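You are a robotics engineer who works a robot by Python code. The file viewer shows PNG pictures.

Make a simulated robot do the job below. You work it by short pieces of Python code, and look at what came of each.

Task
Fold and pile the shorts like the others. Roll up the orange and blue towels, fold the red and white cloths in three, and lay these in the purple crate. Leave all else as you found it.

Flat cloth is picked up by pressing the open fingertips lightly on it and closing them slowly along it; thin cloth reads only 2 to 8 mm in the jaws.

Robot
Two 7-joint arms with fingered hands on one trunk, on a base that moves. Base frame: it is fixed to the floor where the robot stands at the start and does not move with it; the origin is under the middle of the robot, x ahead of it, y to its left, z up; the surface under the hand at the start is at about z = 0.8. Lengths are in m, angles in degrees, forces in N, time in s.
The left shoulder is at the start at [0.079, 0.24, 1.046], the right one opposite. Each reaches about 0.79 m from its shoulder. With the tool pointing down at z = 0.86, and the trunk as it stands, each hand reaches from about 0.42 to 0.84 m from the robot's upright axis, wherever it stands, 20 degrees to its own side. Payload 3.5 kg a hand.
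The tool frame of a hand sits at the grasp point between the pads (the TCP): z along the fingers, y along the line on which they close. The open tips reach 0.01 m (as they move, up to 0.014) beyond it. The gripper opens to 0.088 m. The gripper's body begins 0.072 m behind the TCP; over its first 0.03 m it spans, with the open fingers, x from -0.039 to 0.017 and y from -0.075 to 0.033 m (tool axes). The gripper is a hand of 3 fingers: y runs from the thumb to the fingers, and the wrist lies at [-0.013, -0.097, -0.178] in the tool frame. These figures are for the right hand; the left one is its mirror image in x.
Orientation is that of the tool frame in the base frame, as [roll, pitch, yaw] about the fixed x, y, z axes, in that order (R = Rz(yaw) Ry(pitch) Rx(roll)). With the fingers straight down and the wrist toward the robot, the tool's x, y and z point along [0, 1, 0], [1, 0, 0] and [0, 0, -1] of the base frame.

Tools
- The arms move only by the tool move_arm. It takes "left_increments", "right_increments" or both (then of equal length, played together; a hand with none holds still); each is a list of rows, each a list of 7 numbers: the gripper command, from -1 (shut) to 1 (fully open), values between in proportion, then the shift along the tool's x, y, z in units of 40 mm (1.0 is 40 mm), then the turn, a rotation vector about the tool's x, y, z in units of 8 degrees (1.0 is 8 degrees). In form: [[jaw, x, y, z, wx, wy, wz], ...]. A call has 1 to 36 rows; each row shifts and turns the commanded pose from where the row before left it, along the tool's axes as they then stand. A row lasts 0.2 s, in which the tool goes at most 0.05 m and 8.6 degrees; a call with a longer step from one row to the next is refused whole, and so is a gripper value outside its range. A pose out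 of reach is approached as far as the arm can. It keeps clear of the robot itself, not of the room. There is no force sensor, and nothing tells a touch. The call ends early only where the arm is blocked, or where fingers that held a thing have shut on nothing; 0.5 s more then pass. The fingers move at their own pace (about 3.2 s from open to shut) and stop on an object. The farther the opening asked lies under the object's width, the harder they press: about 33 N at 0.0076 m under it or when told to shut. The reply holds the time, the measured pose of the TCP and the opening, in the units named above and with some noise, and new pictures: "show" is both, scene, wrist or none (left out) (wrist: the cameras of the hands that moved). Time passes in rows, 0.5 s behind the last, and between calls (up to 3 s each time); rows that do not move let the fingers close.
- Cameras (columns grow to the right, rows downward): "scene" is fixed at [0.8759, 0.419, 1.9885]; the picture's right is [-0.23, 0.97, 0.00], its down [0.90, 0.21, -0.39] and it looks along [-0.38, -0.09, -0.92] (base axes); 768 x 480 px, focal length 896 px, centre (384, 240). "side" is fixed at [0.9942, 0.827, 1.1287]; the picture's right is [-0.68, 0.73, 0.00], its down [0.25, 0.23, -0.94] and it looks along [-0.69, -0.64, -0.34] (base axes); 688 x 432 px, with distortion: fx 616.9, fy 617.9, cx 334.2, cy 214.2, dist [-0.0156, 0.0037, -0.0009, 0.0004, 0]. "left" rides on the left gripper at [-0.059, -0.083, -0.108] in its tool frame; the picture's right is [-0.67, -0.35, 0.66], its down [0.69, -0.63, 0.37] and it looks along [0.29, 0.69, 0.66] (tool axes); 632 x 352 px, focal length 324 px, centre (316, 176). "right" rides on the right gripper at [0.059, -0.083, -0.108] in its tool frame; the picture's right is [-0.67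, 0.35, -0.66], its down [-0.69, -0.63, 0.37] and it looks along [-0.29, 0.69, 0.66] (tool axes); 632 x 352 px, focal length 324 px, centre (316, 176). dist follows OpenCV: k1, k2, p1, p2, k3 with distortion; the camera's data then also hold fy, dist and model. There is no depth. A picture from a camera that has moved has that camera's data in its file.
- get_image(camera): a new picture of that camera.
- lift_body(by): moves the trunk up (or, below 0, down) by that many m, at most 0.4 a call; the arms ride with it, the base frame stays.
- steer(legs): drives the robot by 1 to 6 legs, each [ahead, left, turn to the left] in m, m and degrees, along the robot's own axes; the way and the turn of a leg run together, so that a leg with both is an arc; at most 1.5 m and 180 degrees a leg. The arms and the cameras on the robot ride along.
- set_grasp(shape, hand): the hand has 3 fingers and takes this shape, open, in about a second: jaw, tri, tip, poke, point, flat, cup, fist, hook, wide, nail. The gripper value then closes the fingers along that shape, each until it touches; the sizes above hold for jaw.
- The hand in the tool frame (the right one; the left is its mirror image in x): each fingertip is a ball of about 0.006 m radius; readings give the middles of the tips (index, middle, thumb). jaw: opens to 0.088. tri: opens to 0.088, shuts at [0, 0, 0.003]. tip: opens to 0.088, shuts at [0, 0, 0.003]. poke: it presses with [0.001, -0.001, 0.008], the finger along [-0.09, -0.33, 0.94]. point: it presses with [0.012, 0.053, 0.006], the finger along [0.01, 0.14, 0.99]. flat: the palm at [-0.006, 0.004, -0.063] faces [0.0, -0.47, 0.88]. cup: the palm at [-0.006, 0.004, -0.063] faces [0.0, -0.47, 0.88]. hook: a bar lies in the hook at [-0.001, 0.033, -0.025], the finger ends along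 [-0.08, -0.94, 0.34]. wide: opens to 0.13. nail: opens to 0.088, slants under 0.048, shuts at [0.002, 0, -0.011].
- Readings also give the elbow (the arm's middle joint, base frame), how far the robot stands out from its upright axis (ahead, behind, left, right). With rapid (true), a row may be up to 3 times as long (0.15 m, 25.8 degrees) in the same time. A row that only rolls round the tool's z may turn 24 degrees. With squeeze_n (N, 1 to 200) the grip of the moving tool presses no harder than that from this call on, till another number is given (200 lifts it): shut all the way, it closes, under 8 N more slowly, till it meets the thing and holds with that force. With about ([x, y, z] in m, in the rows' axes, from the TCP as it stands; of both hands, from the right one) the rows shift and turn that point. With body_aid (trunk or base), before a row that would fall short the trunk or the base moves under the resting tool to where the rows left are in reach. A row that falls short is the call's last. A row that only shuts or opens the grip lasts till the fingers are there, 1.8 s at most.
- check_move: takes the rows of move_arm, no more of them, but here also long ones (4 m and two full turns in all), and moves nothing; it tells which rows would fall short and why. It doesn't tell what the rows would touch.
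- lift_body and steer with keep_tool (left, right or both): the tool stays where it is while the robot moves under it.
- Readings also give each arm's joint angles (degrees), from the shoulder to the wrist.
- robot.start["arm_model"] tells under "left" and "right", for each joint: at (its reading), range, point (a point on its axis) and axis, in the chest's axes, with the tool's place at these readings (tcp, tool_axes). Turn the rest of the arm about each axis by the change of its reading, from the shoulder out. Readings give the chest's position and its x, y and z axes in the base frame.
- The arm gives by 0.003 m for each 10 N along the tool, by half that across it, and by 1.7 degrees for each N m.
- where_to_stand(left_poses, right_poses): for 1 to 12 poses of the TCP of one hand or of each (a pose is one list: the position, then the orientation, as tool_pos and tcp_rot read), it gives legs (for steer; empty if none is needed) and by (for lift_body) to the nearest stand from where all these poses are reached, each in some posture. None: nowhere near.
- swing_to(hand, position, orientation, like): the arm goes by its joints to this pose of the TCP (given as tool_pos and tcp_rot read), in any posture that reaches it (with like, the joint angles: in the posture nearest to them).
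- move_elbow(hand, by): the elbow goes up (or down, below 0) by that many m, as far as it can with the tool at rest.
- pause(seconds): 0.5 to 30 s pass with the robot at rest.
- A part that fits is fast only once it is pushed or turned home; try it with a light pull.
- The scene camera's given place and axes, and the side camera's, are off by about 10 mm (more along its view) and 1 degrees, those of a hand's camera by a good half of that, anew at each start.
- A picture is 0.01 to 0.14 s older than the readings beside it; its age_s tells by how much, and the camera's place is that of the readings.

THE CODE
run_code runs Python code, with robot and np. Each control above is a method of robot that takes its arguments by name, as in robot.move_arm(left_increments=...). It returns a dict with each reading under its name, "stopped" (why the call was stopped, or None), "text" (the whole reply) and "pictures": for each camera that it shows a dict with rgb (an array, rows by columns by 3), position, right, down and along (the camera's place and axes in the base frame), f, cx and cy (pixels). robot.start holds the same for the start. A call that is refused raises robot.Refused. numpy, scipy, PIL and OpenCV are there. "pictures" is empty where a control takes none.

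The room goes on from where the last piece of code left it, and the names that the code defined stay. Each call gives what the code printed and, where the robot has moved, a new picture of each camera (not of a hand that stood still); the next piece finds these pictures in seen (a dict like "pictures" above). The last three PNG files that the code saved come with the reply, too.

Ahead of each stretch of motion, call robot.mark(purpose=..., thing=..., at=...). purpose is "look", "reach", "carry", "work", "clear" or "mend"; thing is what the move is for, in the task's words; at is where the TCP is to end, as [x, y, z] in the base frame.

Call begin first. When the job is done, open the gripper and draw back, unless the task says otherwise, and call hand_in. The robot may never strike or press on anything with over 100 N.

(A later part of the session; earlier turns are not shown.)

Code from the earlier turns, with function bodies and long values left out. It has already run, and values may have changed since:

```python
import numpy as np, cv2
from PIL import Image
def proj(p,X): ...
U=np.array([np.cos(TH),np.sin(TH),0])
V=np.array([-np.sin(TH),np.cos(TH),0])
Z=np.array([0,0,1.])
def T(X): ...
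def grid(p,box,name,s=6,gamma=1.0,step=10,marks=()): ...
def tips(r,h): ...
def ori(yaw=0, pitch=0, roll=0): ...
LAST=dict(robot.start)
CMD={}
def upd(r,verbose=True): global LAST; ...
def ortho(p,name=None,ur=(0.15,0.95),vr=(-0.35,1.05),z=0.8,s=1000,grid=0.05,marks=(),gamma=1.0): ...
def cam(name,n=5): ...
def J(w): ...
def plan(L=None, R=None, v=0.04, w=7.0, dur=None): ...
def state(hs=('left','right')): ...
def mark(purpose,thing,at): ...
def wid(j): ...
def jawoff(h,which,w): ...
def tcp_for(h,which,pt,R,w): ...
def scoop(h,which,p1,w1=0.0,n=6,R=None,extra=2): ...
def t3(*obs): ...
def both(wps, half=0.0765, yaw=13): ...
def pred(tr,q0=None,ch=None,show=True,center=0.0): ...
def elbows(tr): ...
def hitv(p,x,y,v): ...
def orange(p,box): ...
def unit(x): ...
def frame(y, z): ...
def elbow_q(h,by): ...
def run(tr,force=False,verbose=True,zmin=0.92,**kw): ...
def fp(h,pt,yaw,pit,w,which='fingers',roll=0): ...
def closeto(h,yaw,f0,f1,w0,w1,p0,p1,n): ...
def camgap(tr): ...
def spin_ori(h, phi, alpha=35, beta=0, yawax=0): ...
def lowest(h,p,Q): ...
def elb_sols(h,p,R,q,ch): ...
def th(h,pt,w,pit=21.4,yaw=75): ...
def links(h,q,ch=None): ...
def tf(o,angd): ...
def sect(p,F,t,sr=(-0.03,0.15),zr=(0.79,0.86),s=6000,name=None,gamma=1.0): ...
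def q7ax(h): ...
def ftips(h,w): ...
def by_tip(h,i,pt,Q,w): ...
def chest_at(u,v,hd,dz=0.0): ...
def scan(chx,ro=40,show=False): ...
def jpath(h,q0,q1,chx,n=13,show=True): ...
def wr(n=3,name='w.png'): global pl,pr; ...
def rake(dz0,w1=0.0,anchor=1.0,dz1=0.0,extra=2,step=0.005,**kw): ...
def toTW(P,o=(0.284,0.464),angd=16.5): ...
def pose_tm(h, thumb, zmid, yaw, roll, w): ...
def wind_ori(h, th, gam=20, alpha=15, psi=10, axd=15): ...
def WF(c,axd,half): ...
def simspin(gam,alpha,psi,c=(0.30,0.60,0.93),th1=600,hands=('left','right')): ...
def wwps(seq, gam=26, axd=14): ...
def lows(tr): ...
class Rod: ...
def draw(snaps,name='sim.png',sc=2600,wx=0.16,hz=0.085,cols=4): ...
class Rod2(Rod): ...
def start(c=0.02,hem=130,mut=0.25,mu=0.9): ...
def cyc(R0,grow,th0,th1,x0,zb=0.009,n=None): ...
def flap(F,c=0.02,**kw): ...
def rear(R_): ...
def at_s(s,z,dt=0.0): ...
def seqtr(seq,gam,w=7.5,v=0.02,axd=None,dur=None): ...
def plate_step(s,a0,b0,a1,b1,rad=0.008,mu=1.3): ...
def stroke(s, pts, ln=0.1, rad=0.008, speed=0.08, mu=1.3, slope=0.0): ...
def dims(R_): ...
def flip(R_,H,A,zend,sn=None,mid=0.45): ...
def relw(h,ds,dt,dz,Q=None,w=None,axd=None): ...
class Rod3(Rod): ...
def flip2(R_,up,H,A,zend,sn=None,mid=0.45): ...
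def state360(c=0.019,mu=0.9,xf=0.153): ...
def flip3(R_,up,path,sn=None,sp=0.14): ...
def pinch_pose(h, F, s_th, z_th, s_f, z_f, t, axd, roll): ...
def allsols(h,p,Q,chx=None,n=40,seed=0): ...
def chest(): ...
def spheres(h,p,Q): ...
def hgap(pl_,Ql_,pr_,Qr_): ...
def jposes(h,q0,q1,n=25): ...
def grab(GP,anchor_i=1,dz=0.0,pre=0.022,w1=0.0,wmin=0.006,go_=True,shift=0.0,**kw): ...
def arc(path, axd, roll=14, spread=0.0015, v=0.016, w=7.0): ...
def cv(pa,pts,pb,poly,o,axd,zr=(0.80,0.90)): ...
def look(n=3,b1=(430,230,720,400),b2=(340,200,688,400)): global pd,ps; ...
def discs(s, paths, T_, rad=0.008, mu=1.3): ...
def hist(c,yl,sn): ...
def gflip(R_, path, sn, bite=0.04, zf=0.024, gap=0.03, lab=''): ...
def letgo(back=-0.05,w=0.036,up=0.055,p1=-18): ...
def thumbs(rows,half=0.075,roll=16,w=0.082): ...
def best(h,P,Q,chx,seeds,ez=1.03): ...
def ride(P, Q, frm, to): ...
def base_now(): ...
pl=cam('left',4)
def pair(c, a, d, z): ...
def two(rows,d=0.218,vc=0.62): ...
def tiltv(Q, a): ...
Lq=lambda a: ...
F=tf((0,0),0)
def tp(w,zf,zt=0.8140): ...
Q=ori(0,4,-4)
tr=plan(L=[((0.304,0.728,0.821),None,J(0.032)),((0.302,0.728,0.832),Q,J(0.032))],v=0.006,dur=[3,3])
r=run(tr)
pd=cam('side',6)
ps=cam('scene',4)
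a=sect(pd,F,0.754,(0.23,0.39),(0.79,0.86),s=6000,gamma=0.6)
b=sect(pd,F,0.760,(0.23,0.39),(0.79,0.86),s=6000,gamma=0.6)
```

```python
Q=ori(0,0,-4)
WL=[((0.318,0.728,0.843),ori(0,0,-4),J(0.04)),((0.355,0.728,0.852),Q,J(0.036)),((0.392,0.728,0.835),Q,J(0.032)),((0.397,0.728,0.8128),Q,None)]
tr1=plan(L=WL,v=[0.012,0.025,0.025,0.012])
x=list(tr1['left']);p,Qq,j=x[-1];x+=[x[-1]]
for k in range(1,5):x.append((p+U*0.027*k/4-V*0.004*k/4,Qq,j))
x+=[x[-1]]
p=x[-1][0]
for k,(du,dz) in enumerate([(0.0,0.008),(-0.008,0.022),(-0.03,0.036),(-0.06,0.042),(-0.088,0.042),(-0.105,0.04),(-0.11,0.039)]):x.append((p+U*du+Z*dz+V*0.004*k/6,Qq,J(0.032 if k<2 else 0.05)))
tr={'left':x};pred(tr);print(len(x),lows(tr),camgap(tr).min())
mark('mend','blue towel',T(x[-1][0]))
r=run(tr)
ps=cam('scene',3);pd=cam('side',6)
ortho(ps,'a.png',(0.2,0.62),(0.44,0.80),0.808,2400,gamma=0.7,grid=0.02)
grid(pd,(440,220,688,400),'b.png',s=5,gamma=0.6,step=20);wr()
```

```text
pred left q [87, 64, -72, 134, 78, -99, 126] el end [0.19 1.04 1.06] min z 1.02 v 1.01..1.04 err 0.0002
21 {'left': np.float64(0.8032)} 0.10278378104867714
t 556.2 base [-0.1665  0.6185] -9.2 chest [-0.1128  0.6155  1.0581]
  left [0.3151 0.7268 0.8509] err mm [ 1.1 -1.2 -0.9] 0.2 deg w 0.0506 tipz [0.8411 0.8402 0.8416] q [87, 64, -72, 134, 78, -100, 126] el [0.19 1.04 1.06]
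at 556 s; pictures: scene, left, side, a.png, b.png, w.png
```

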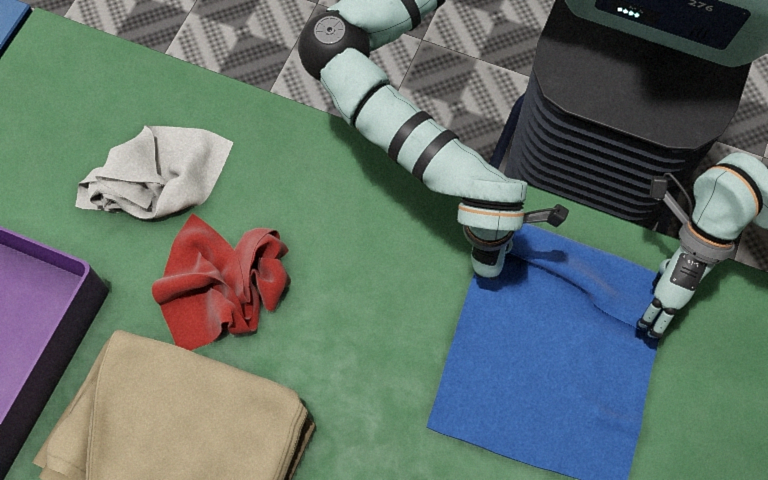

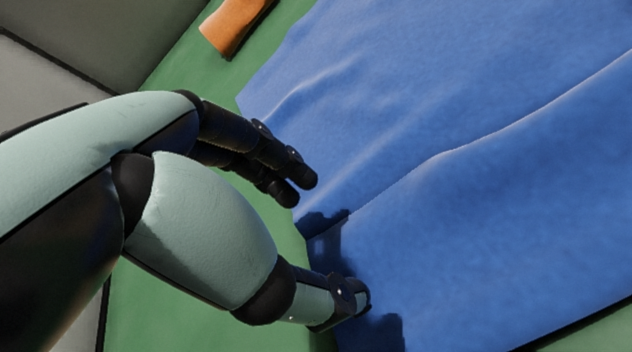

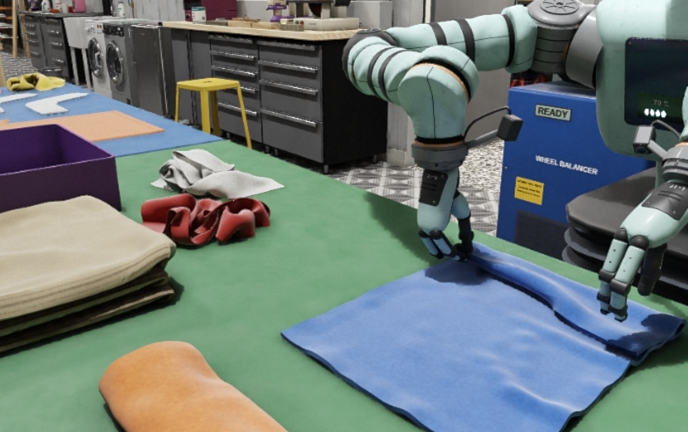

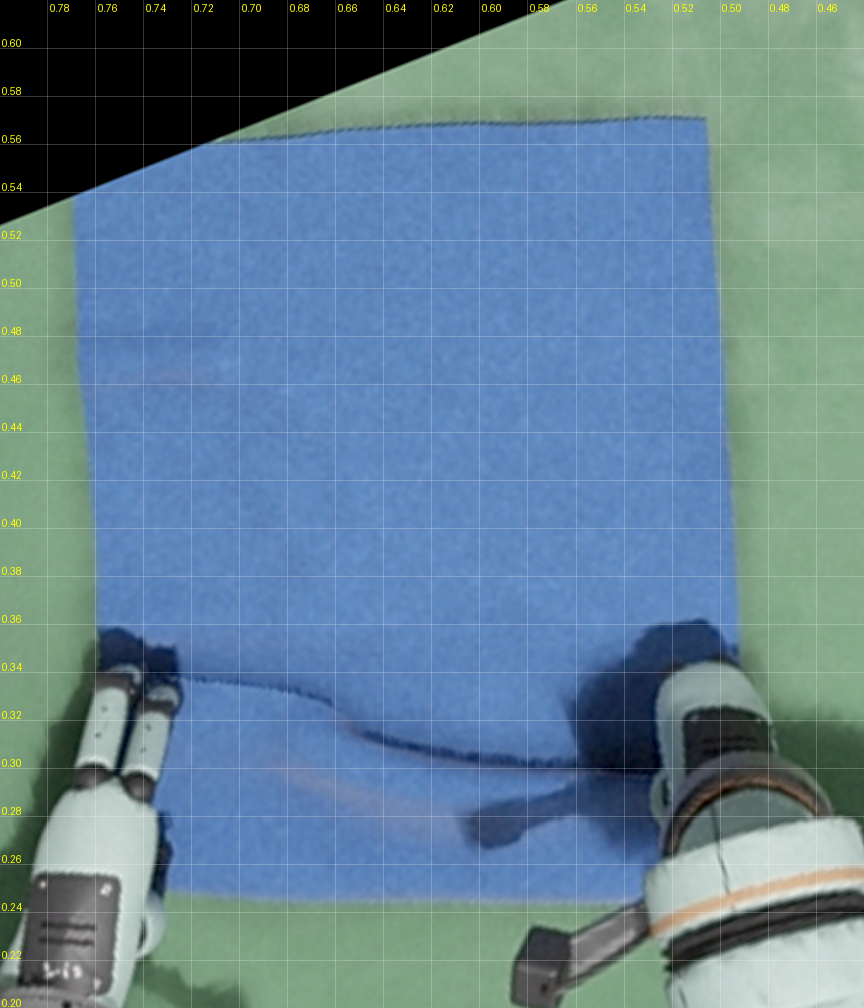

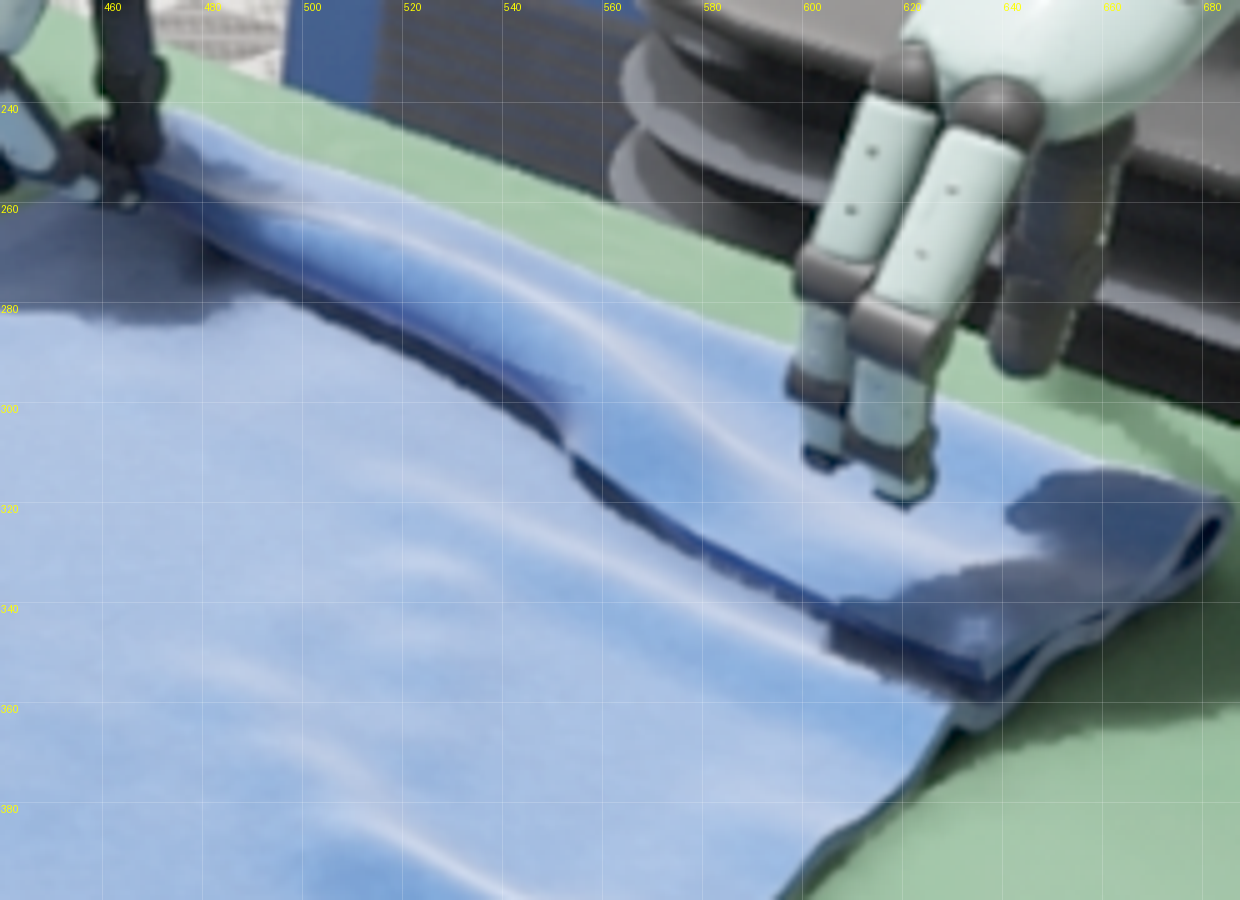

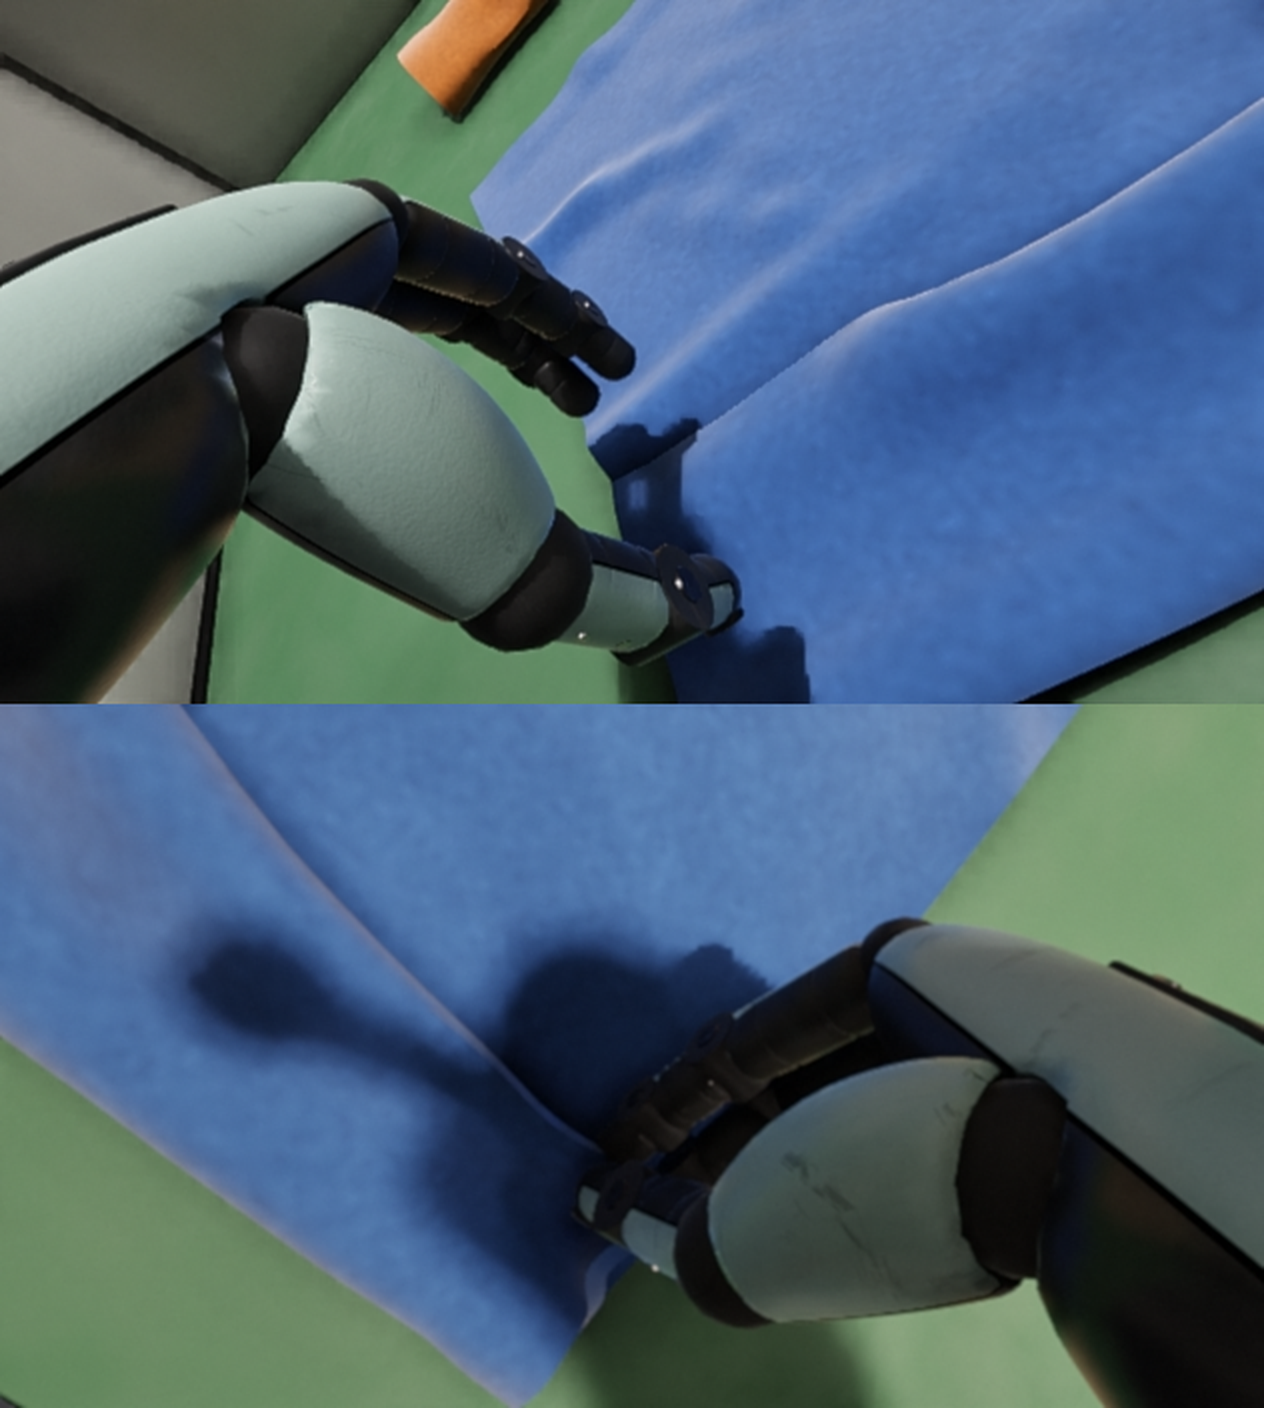

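```python
grid(pl,(280,180,380,280),'a.png',s=10,gamma=0.5,step=10)
grid(pd,(590,320,670,390),'b.png',s=13,gamma=0.55,step=10)
t3((pd,636.5,351),(pl,305.5,240))
sect(pd,F,0.7575,(0.23,0.39),(0.79,0.86),s=6000,gamma=0.6,name='c.png');
```

```text
[0.3428 0.7541 0.8138] [[-1.2, -0.1], [-0.9, 1.4]]
at 556 s; pictures: a.png, b.png, c.png
```

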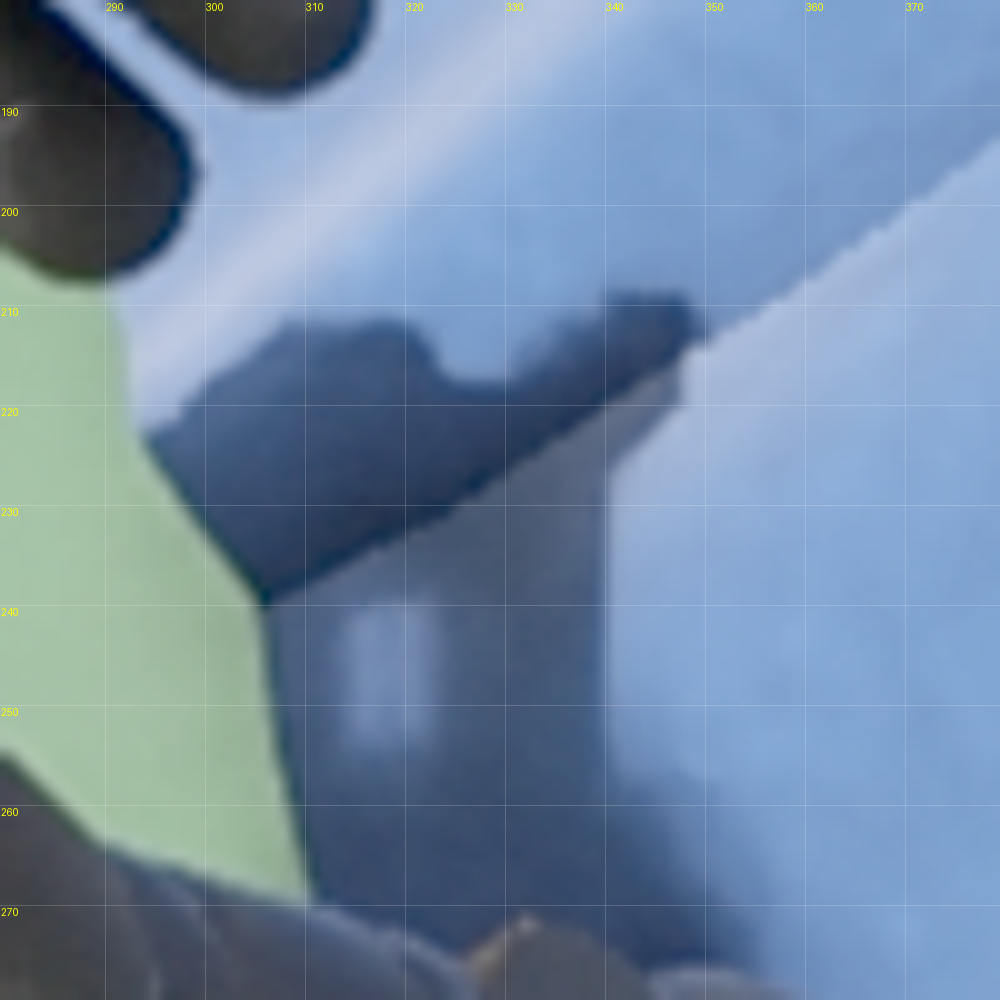

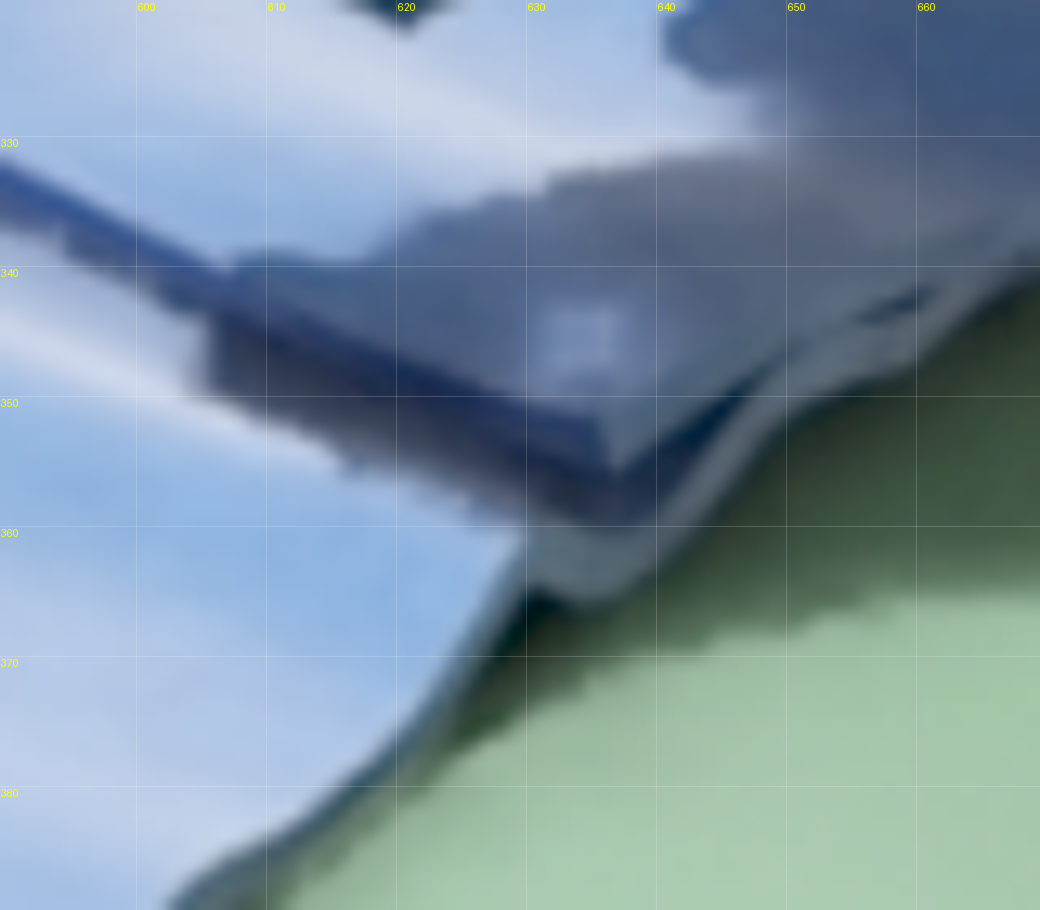

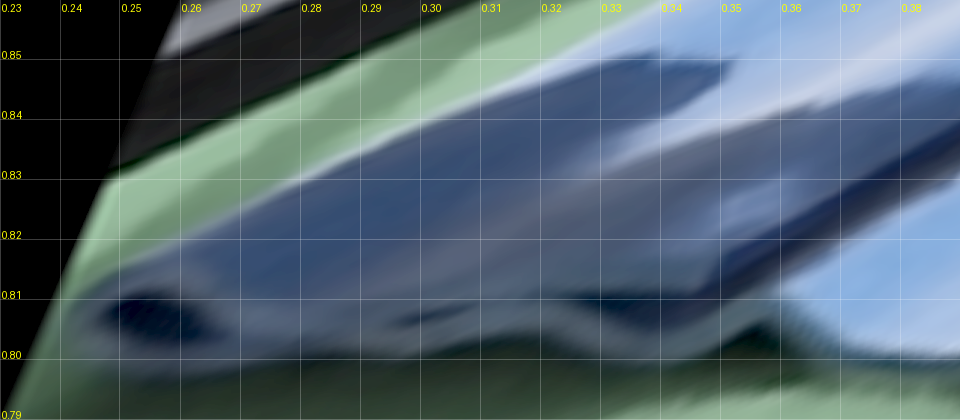

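```python
h='left'
def tq(uf,zf,ut=0.279,zt=0.8140,v=0.730):
    w=np.hypot(uf-ut,zf-zt)-0.012
    p,Q=pose_tm(h,(ut,v,zt),zf,0,-3.5,w);return p,Q,J(w)
p,Q,j=tq(0.351,0.8160)
x=list(plan(L=[(T(p)+[0,0,0.016],Q,j),(T(p),None,None)],v=[0.02,0.01],dur=[3,3])['left']);x+=[x[-1]]
for uf,zf in [(0.346,0.8158),(0.341,0.8158),(0.336,0.816),(0.331,0.8162),(0.326,0.8166),(0.321,0.8172)]: x.append(tq(uf,zf))
tr={h:x};pred(tr);print(lows(tr))
mark('work','blue towel',T(x[-1][0]))
r=run(tr)
print([T(x) for x in tips(LAST,'left')])
pd=cam('side',6);grid(pd,(570,280,688,380),'b.png',s=10,gamma=0.55,step=10)
sect(pd,F,0.7575,(0.23,0.39),(0.79,0.86),s=6000,gamma=0.6,name='c.png');
```

```text
pred left q [80, 62, -76, 138, 63, -104, 133] el end [0.18 1.04 1.02] min z 1.02 v 1.04..1.04 err 0.0002
{'left': np.float64(0.8083)}
t 559.2 base [-0.1665  0.6185] -9.3 chest [-0.1129  0.6155  1.0581]
  left [0.3013 0.7287 0.8177] err mm [ 1.6 -1.4 -0.7] 0.3 deg w 0.0246 tipz [0.812  0.8111 0.8119] q [80, 62, -76, 138, 64, -105, 134] el [0.18 1.04 1.02]
[array([0.3125, 0.7236, 0.818 ]), array([0.3191, 0.7368, 0.8171]), array([0.2954, 0.7261, 0.8179])]
at 560 s; pictures: scene, left, side, b.png, c.png
```

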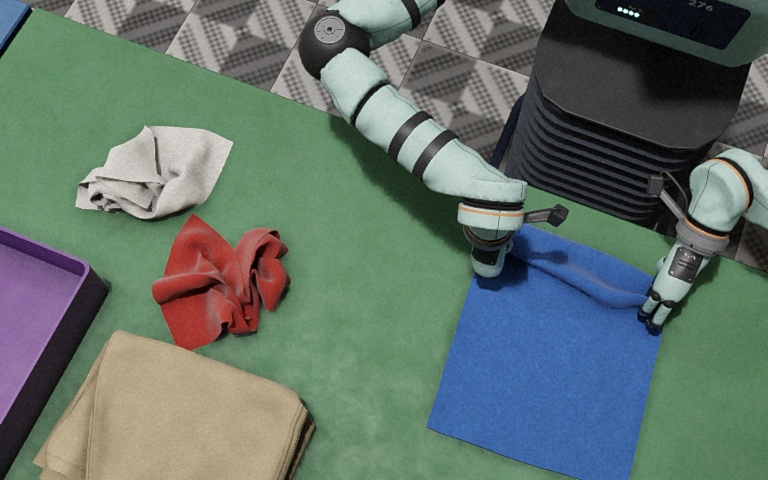

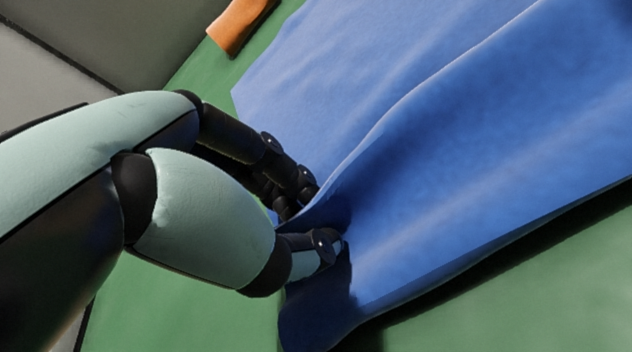

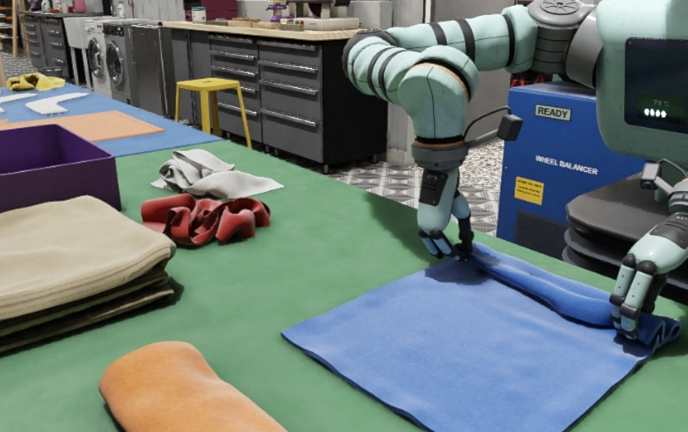

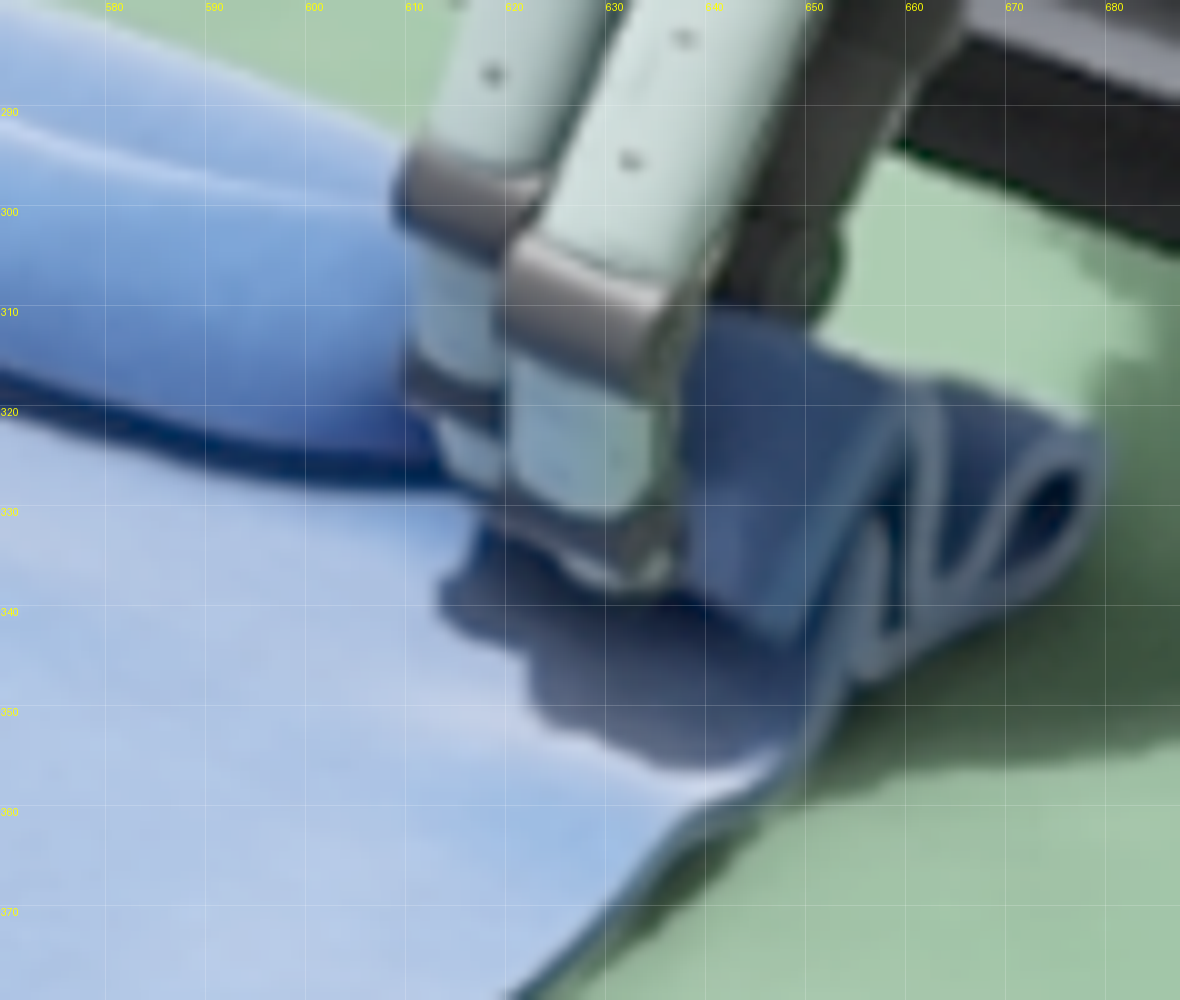

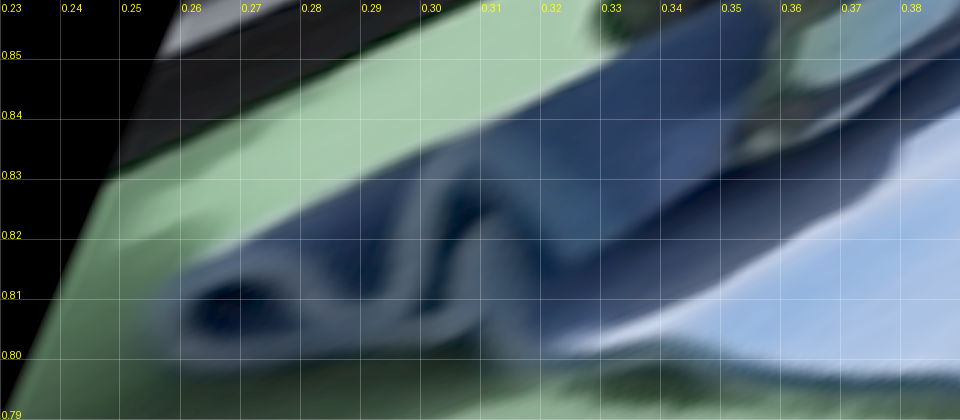

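```python
p0=T(CMD['left'][0])
tr=plan(L=[((p0[0]-0.004,p0[1],p0[2]+0.022),None,None)],v=0.005)
mark('work','blue towel',T(tr['left'][-1][0]))
r=run(tr)
print([T(x) for x in tips(LAST,'left')])
pd=cam('side',6);grid(pd,(570,270,688,380),'b.png',s=10,gamma=0.55,step=10)
sect(pd,F,0.7575,(0.23,0.39),(0.79,0.88),s=6000,gamma=0.6,name='c.png');
```

```text
t 561.4 base [-0.1665  0.6185] -9.3 chest [-0.1129  0.6155  1.0581]
  left [0.2976 0.7291 0.8395] err mm [ 1.9 -1.  -0.9] 0.3 deg w 0.017 tipz [0.8316 0.8316 0.8303] q [83, 63, -74, 140, 69, -107, 135] el [0.18 1.04 1.04]
[array([0.3094, 0.7237, 0.8376]), array([0.3142, 0.7376, 0.8376]), array([0.2858, 0.7293, 0.8363])]
at 561 s; pictures: scene, left, side, b.png, c.png
```

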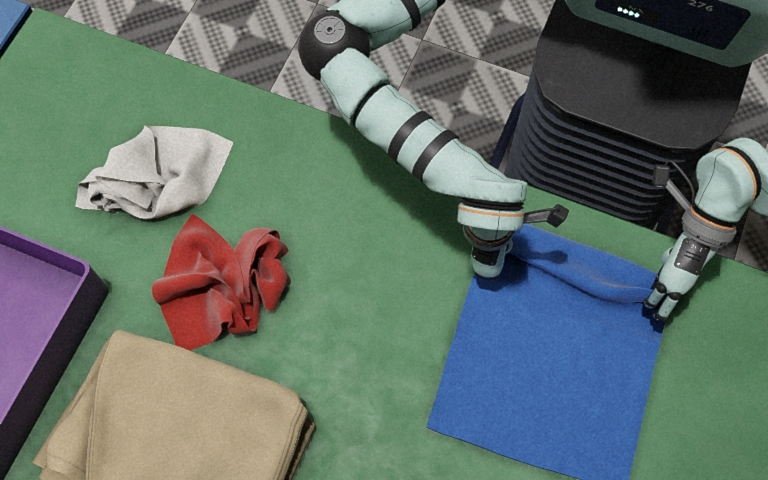

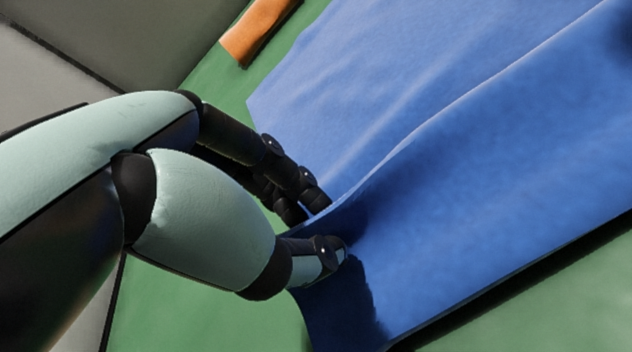

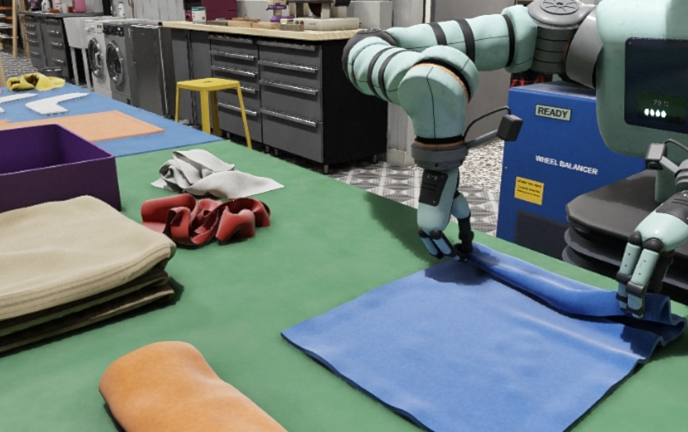

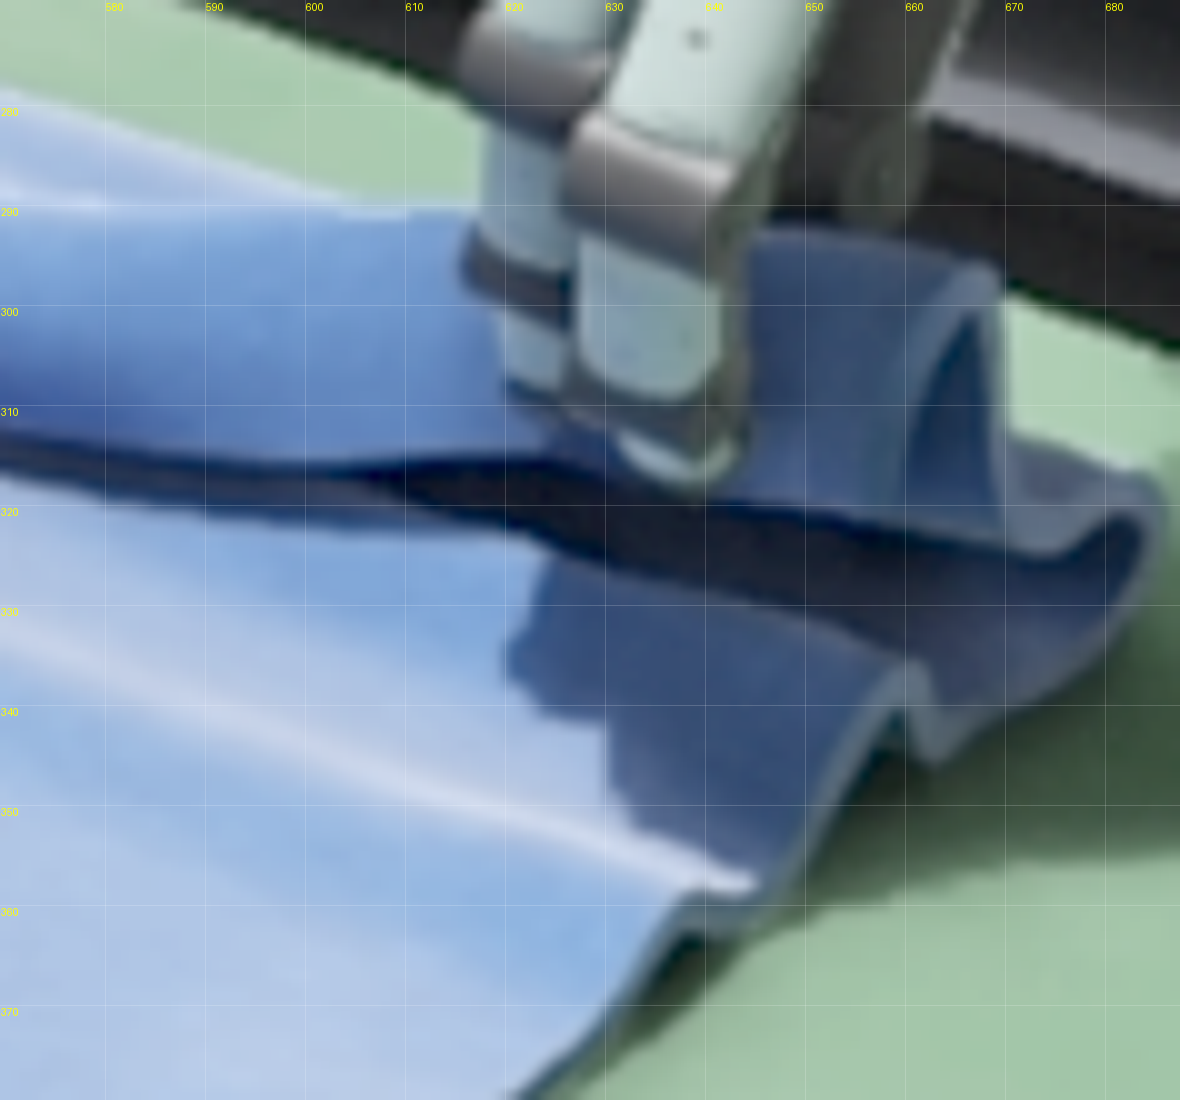

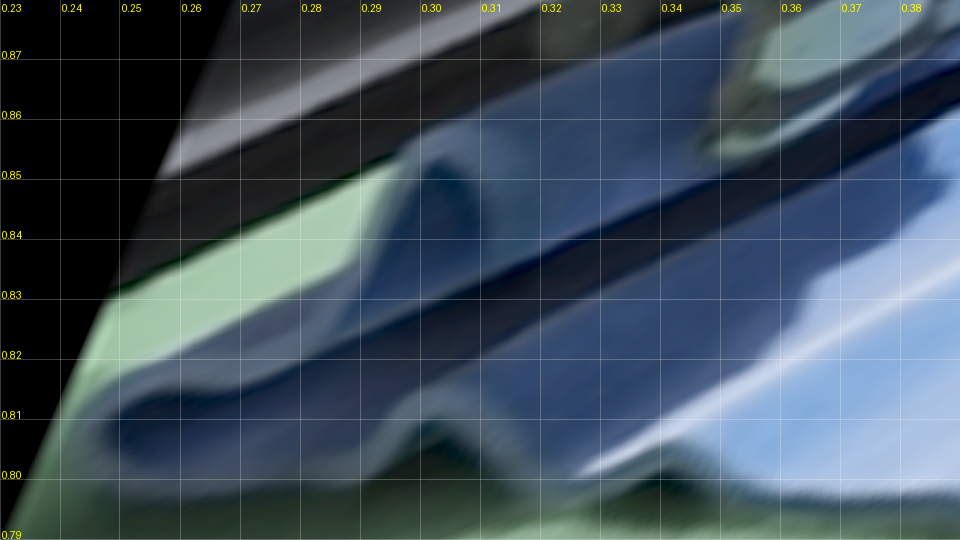

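```python
mark('work','blue towel',(0.268,0.512,0.826))
x=[(CMD['left'][0],CMD['left'][1],J(w)) for w in (0.02,0.012,0.004)]+[(CMD['left'][0],CMD['left'][1],-1)]*3
r=run({'left':x},force=True,squeeze_n=15)
WL=[((0.268,0.731,0.849),ori(1,-10,-4),None),((0.240,0.7315,0.844),ori(1,-24,-4),None),((0.246,0.7315,0.830),ori(1,-38,-4),None),((0.257,0.7315,0.823),ori(1,-44,-4),None)]
WR=[((0.276,0.513,0.843),ori(0,-32,3),None),((0.251,0.513,0.843),ori(0,-30,3),None),((0.257,0.513,0.832),ori(0,-38,3),None),((0.268,0.513,0.826),ori(0,-42,3),None)]
tr=plan(L=WL,R=WR,v=0.009)
pred(tr);print(camgap(tr).min(),lows(tr),min(hgap(a[0],a[1],b[0],b[1]) for a,b in zip(tr['left'],tr['right'])))
if LAST['left_width']>0.002 or True: r=run(tr)
ps=cam('scene',3);pd=cam('side',6)
ortho(ps,'a.png',(0.18,0.62),(0.44,0.80),0.812,2400,gamma=0.7,grid=0.02)
grid(pd,(440,220,688,400),'b.png',s=5,gamma=0.6,step=20);wr()
```

```text
t 563.2 base [-0.1665  0.6185] -9.3 chest [-0.1129  0.6155  1.0581]
  left [0.2976 0.7291 0.8394] err mm [ 1.9 -1.  -1. ] 0.3 deg w 0.0083 tipz [0.8317 0.833  0.8315] q [83, 63, -74, 140, 69, -107, 135] el [0.18 1.04 1.04]
 pred left q [87, 60, -73, 113, 124, -100, 106] el end [0.2  1.02 1.05] min z 1.04 v 1.02..1.04 err 0.0003
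 pred right q [86, 52, -68, 108, 123, -107, 109] el end [0.2  0.23 1.03] min z 1.03 v 0.21..0.23 err 0.0003
0.10924584883717404 {'left': np.float64(0.8066), 'right': np.float64(0.8106)} 0.05324584883717405
t 566.1 base [-0.1665  0.6185] -9.3 chest [-0.1125  0.6155  1.0577]
  left [0.2582 0.7301 0.8218] err mm [ 1.2 -1.4 -1.2] 0.2 deg w 0.0077 tipz [0.8081 0.8093 0.819 ] q [87, 60, -73, 114, 124, -99, 107] el [0.2  1.02 1.05]
  right [0.2693 0.5128 0.8255] err mm [ 1.3 -0.2 -0.5] 0.3 deg w 0.0006 tipz [0.8099 0.8176 0.819 ] q [86, 53, -67, 109, 123, -107, 109] el [0.2  0.23 1.03]
at 566 s; pictures: scene, right, left, side, a.png, b.png, w.png
```

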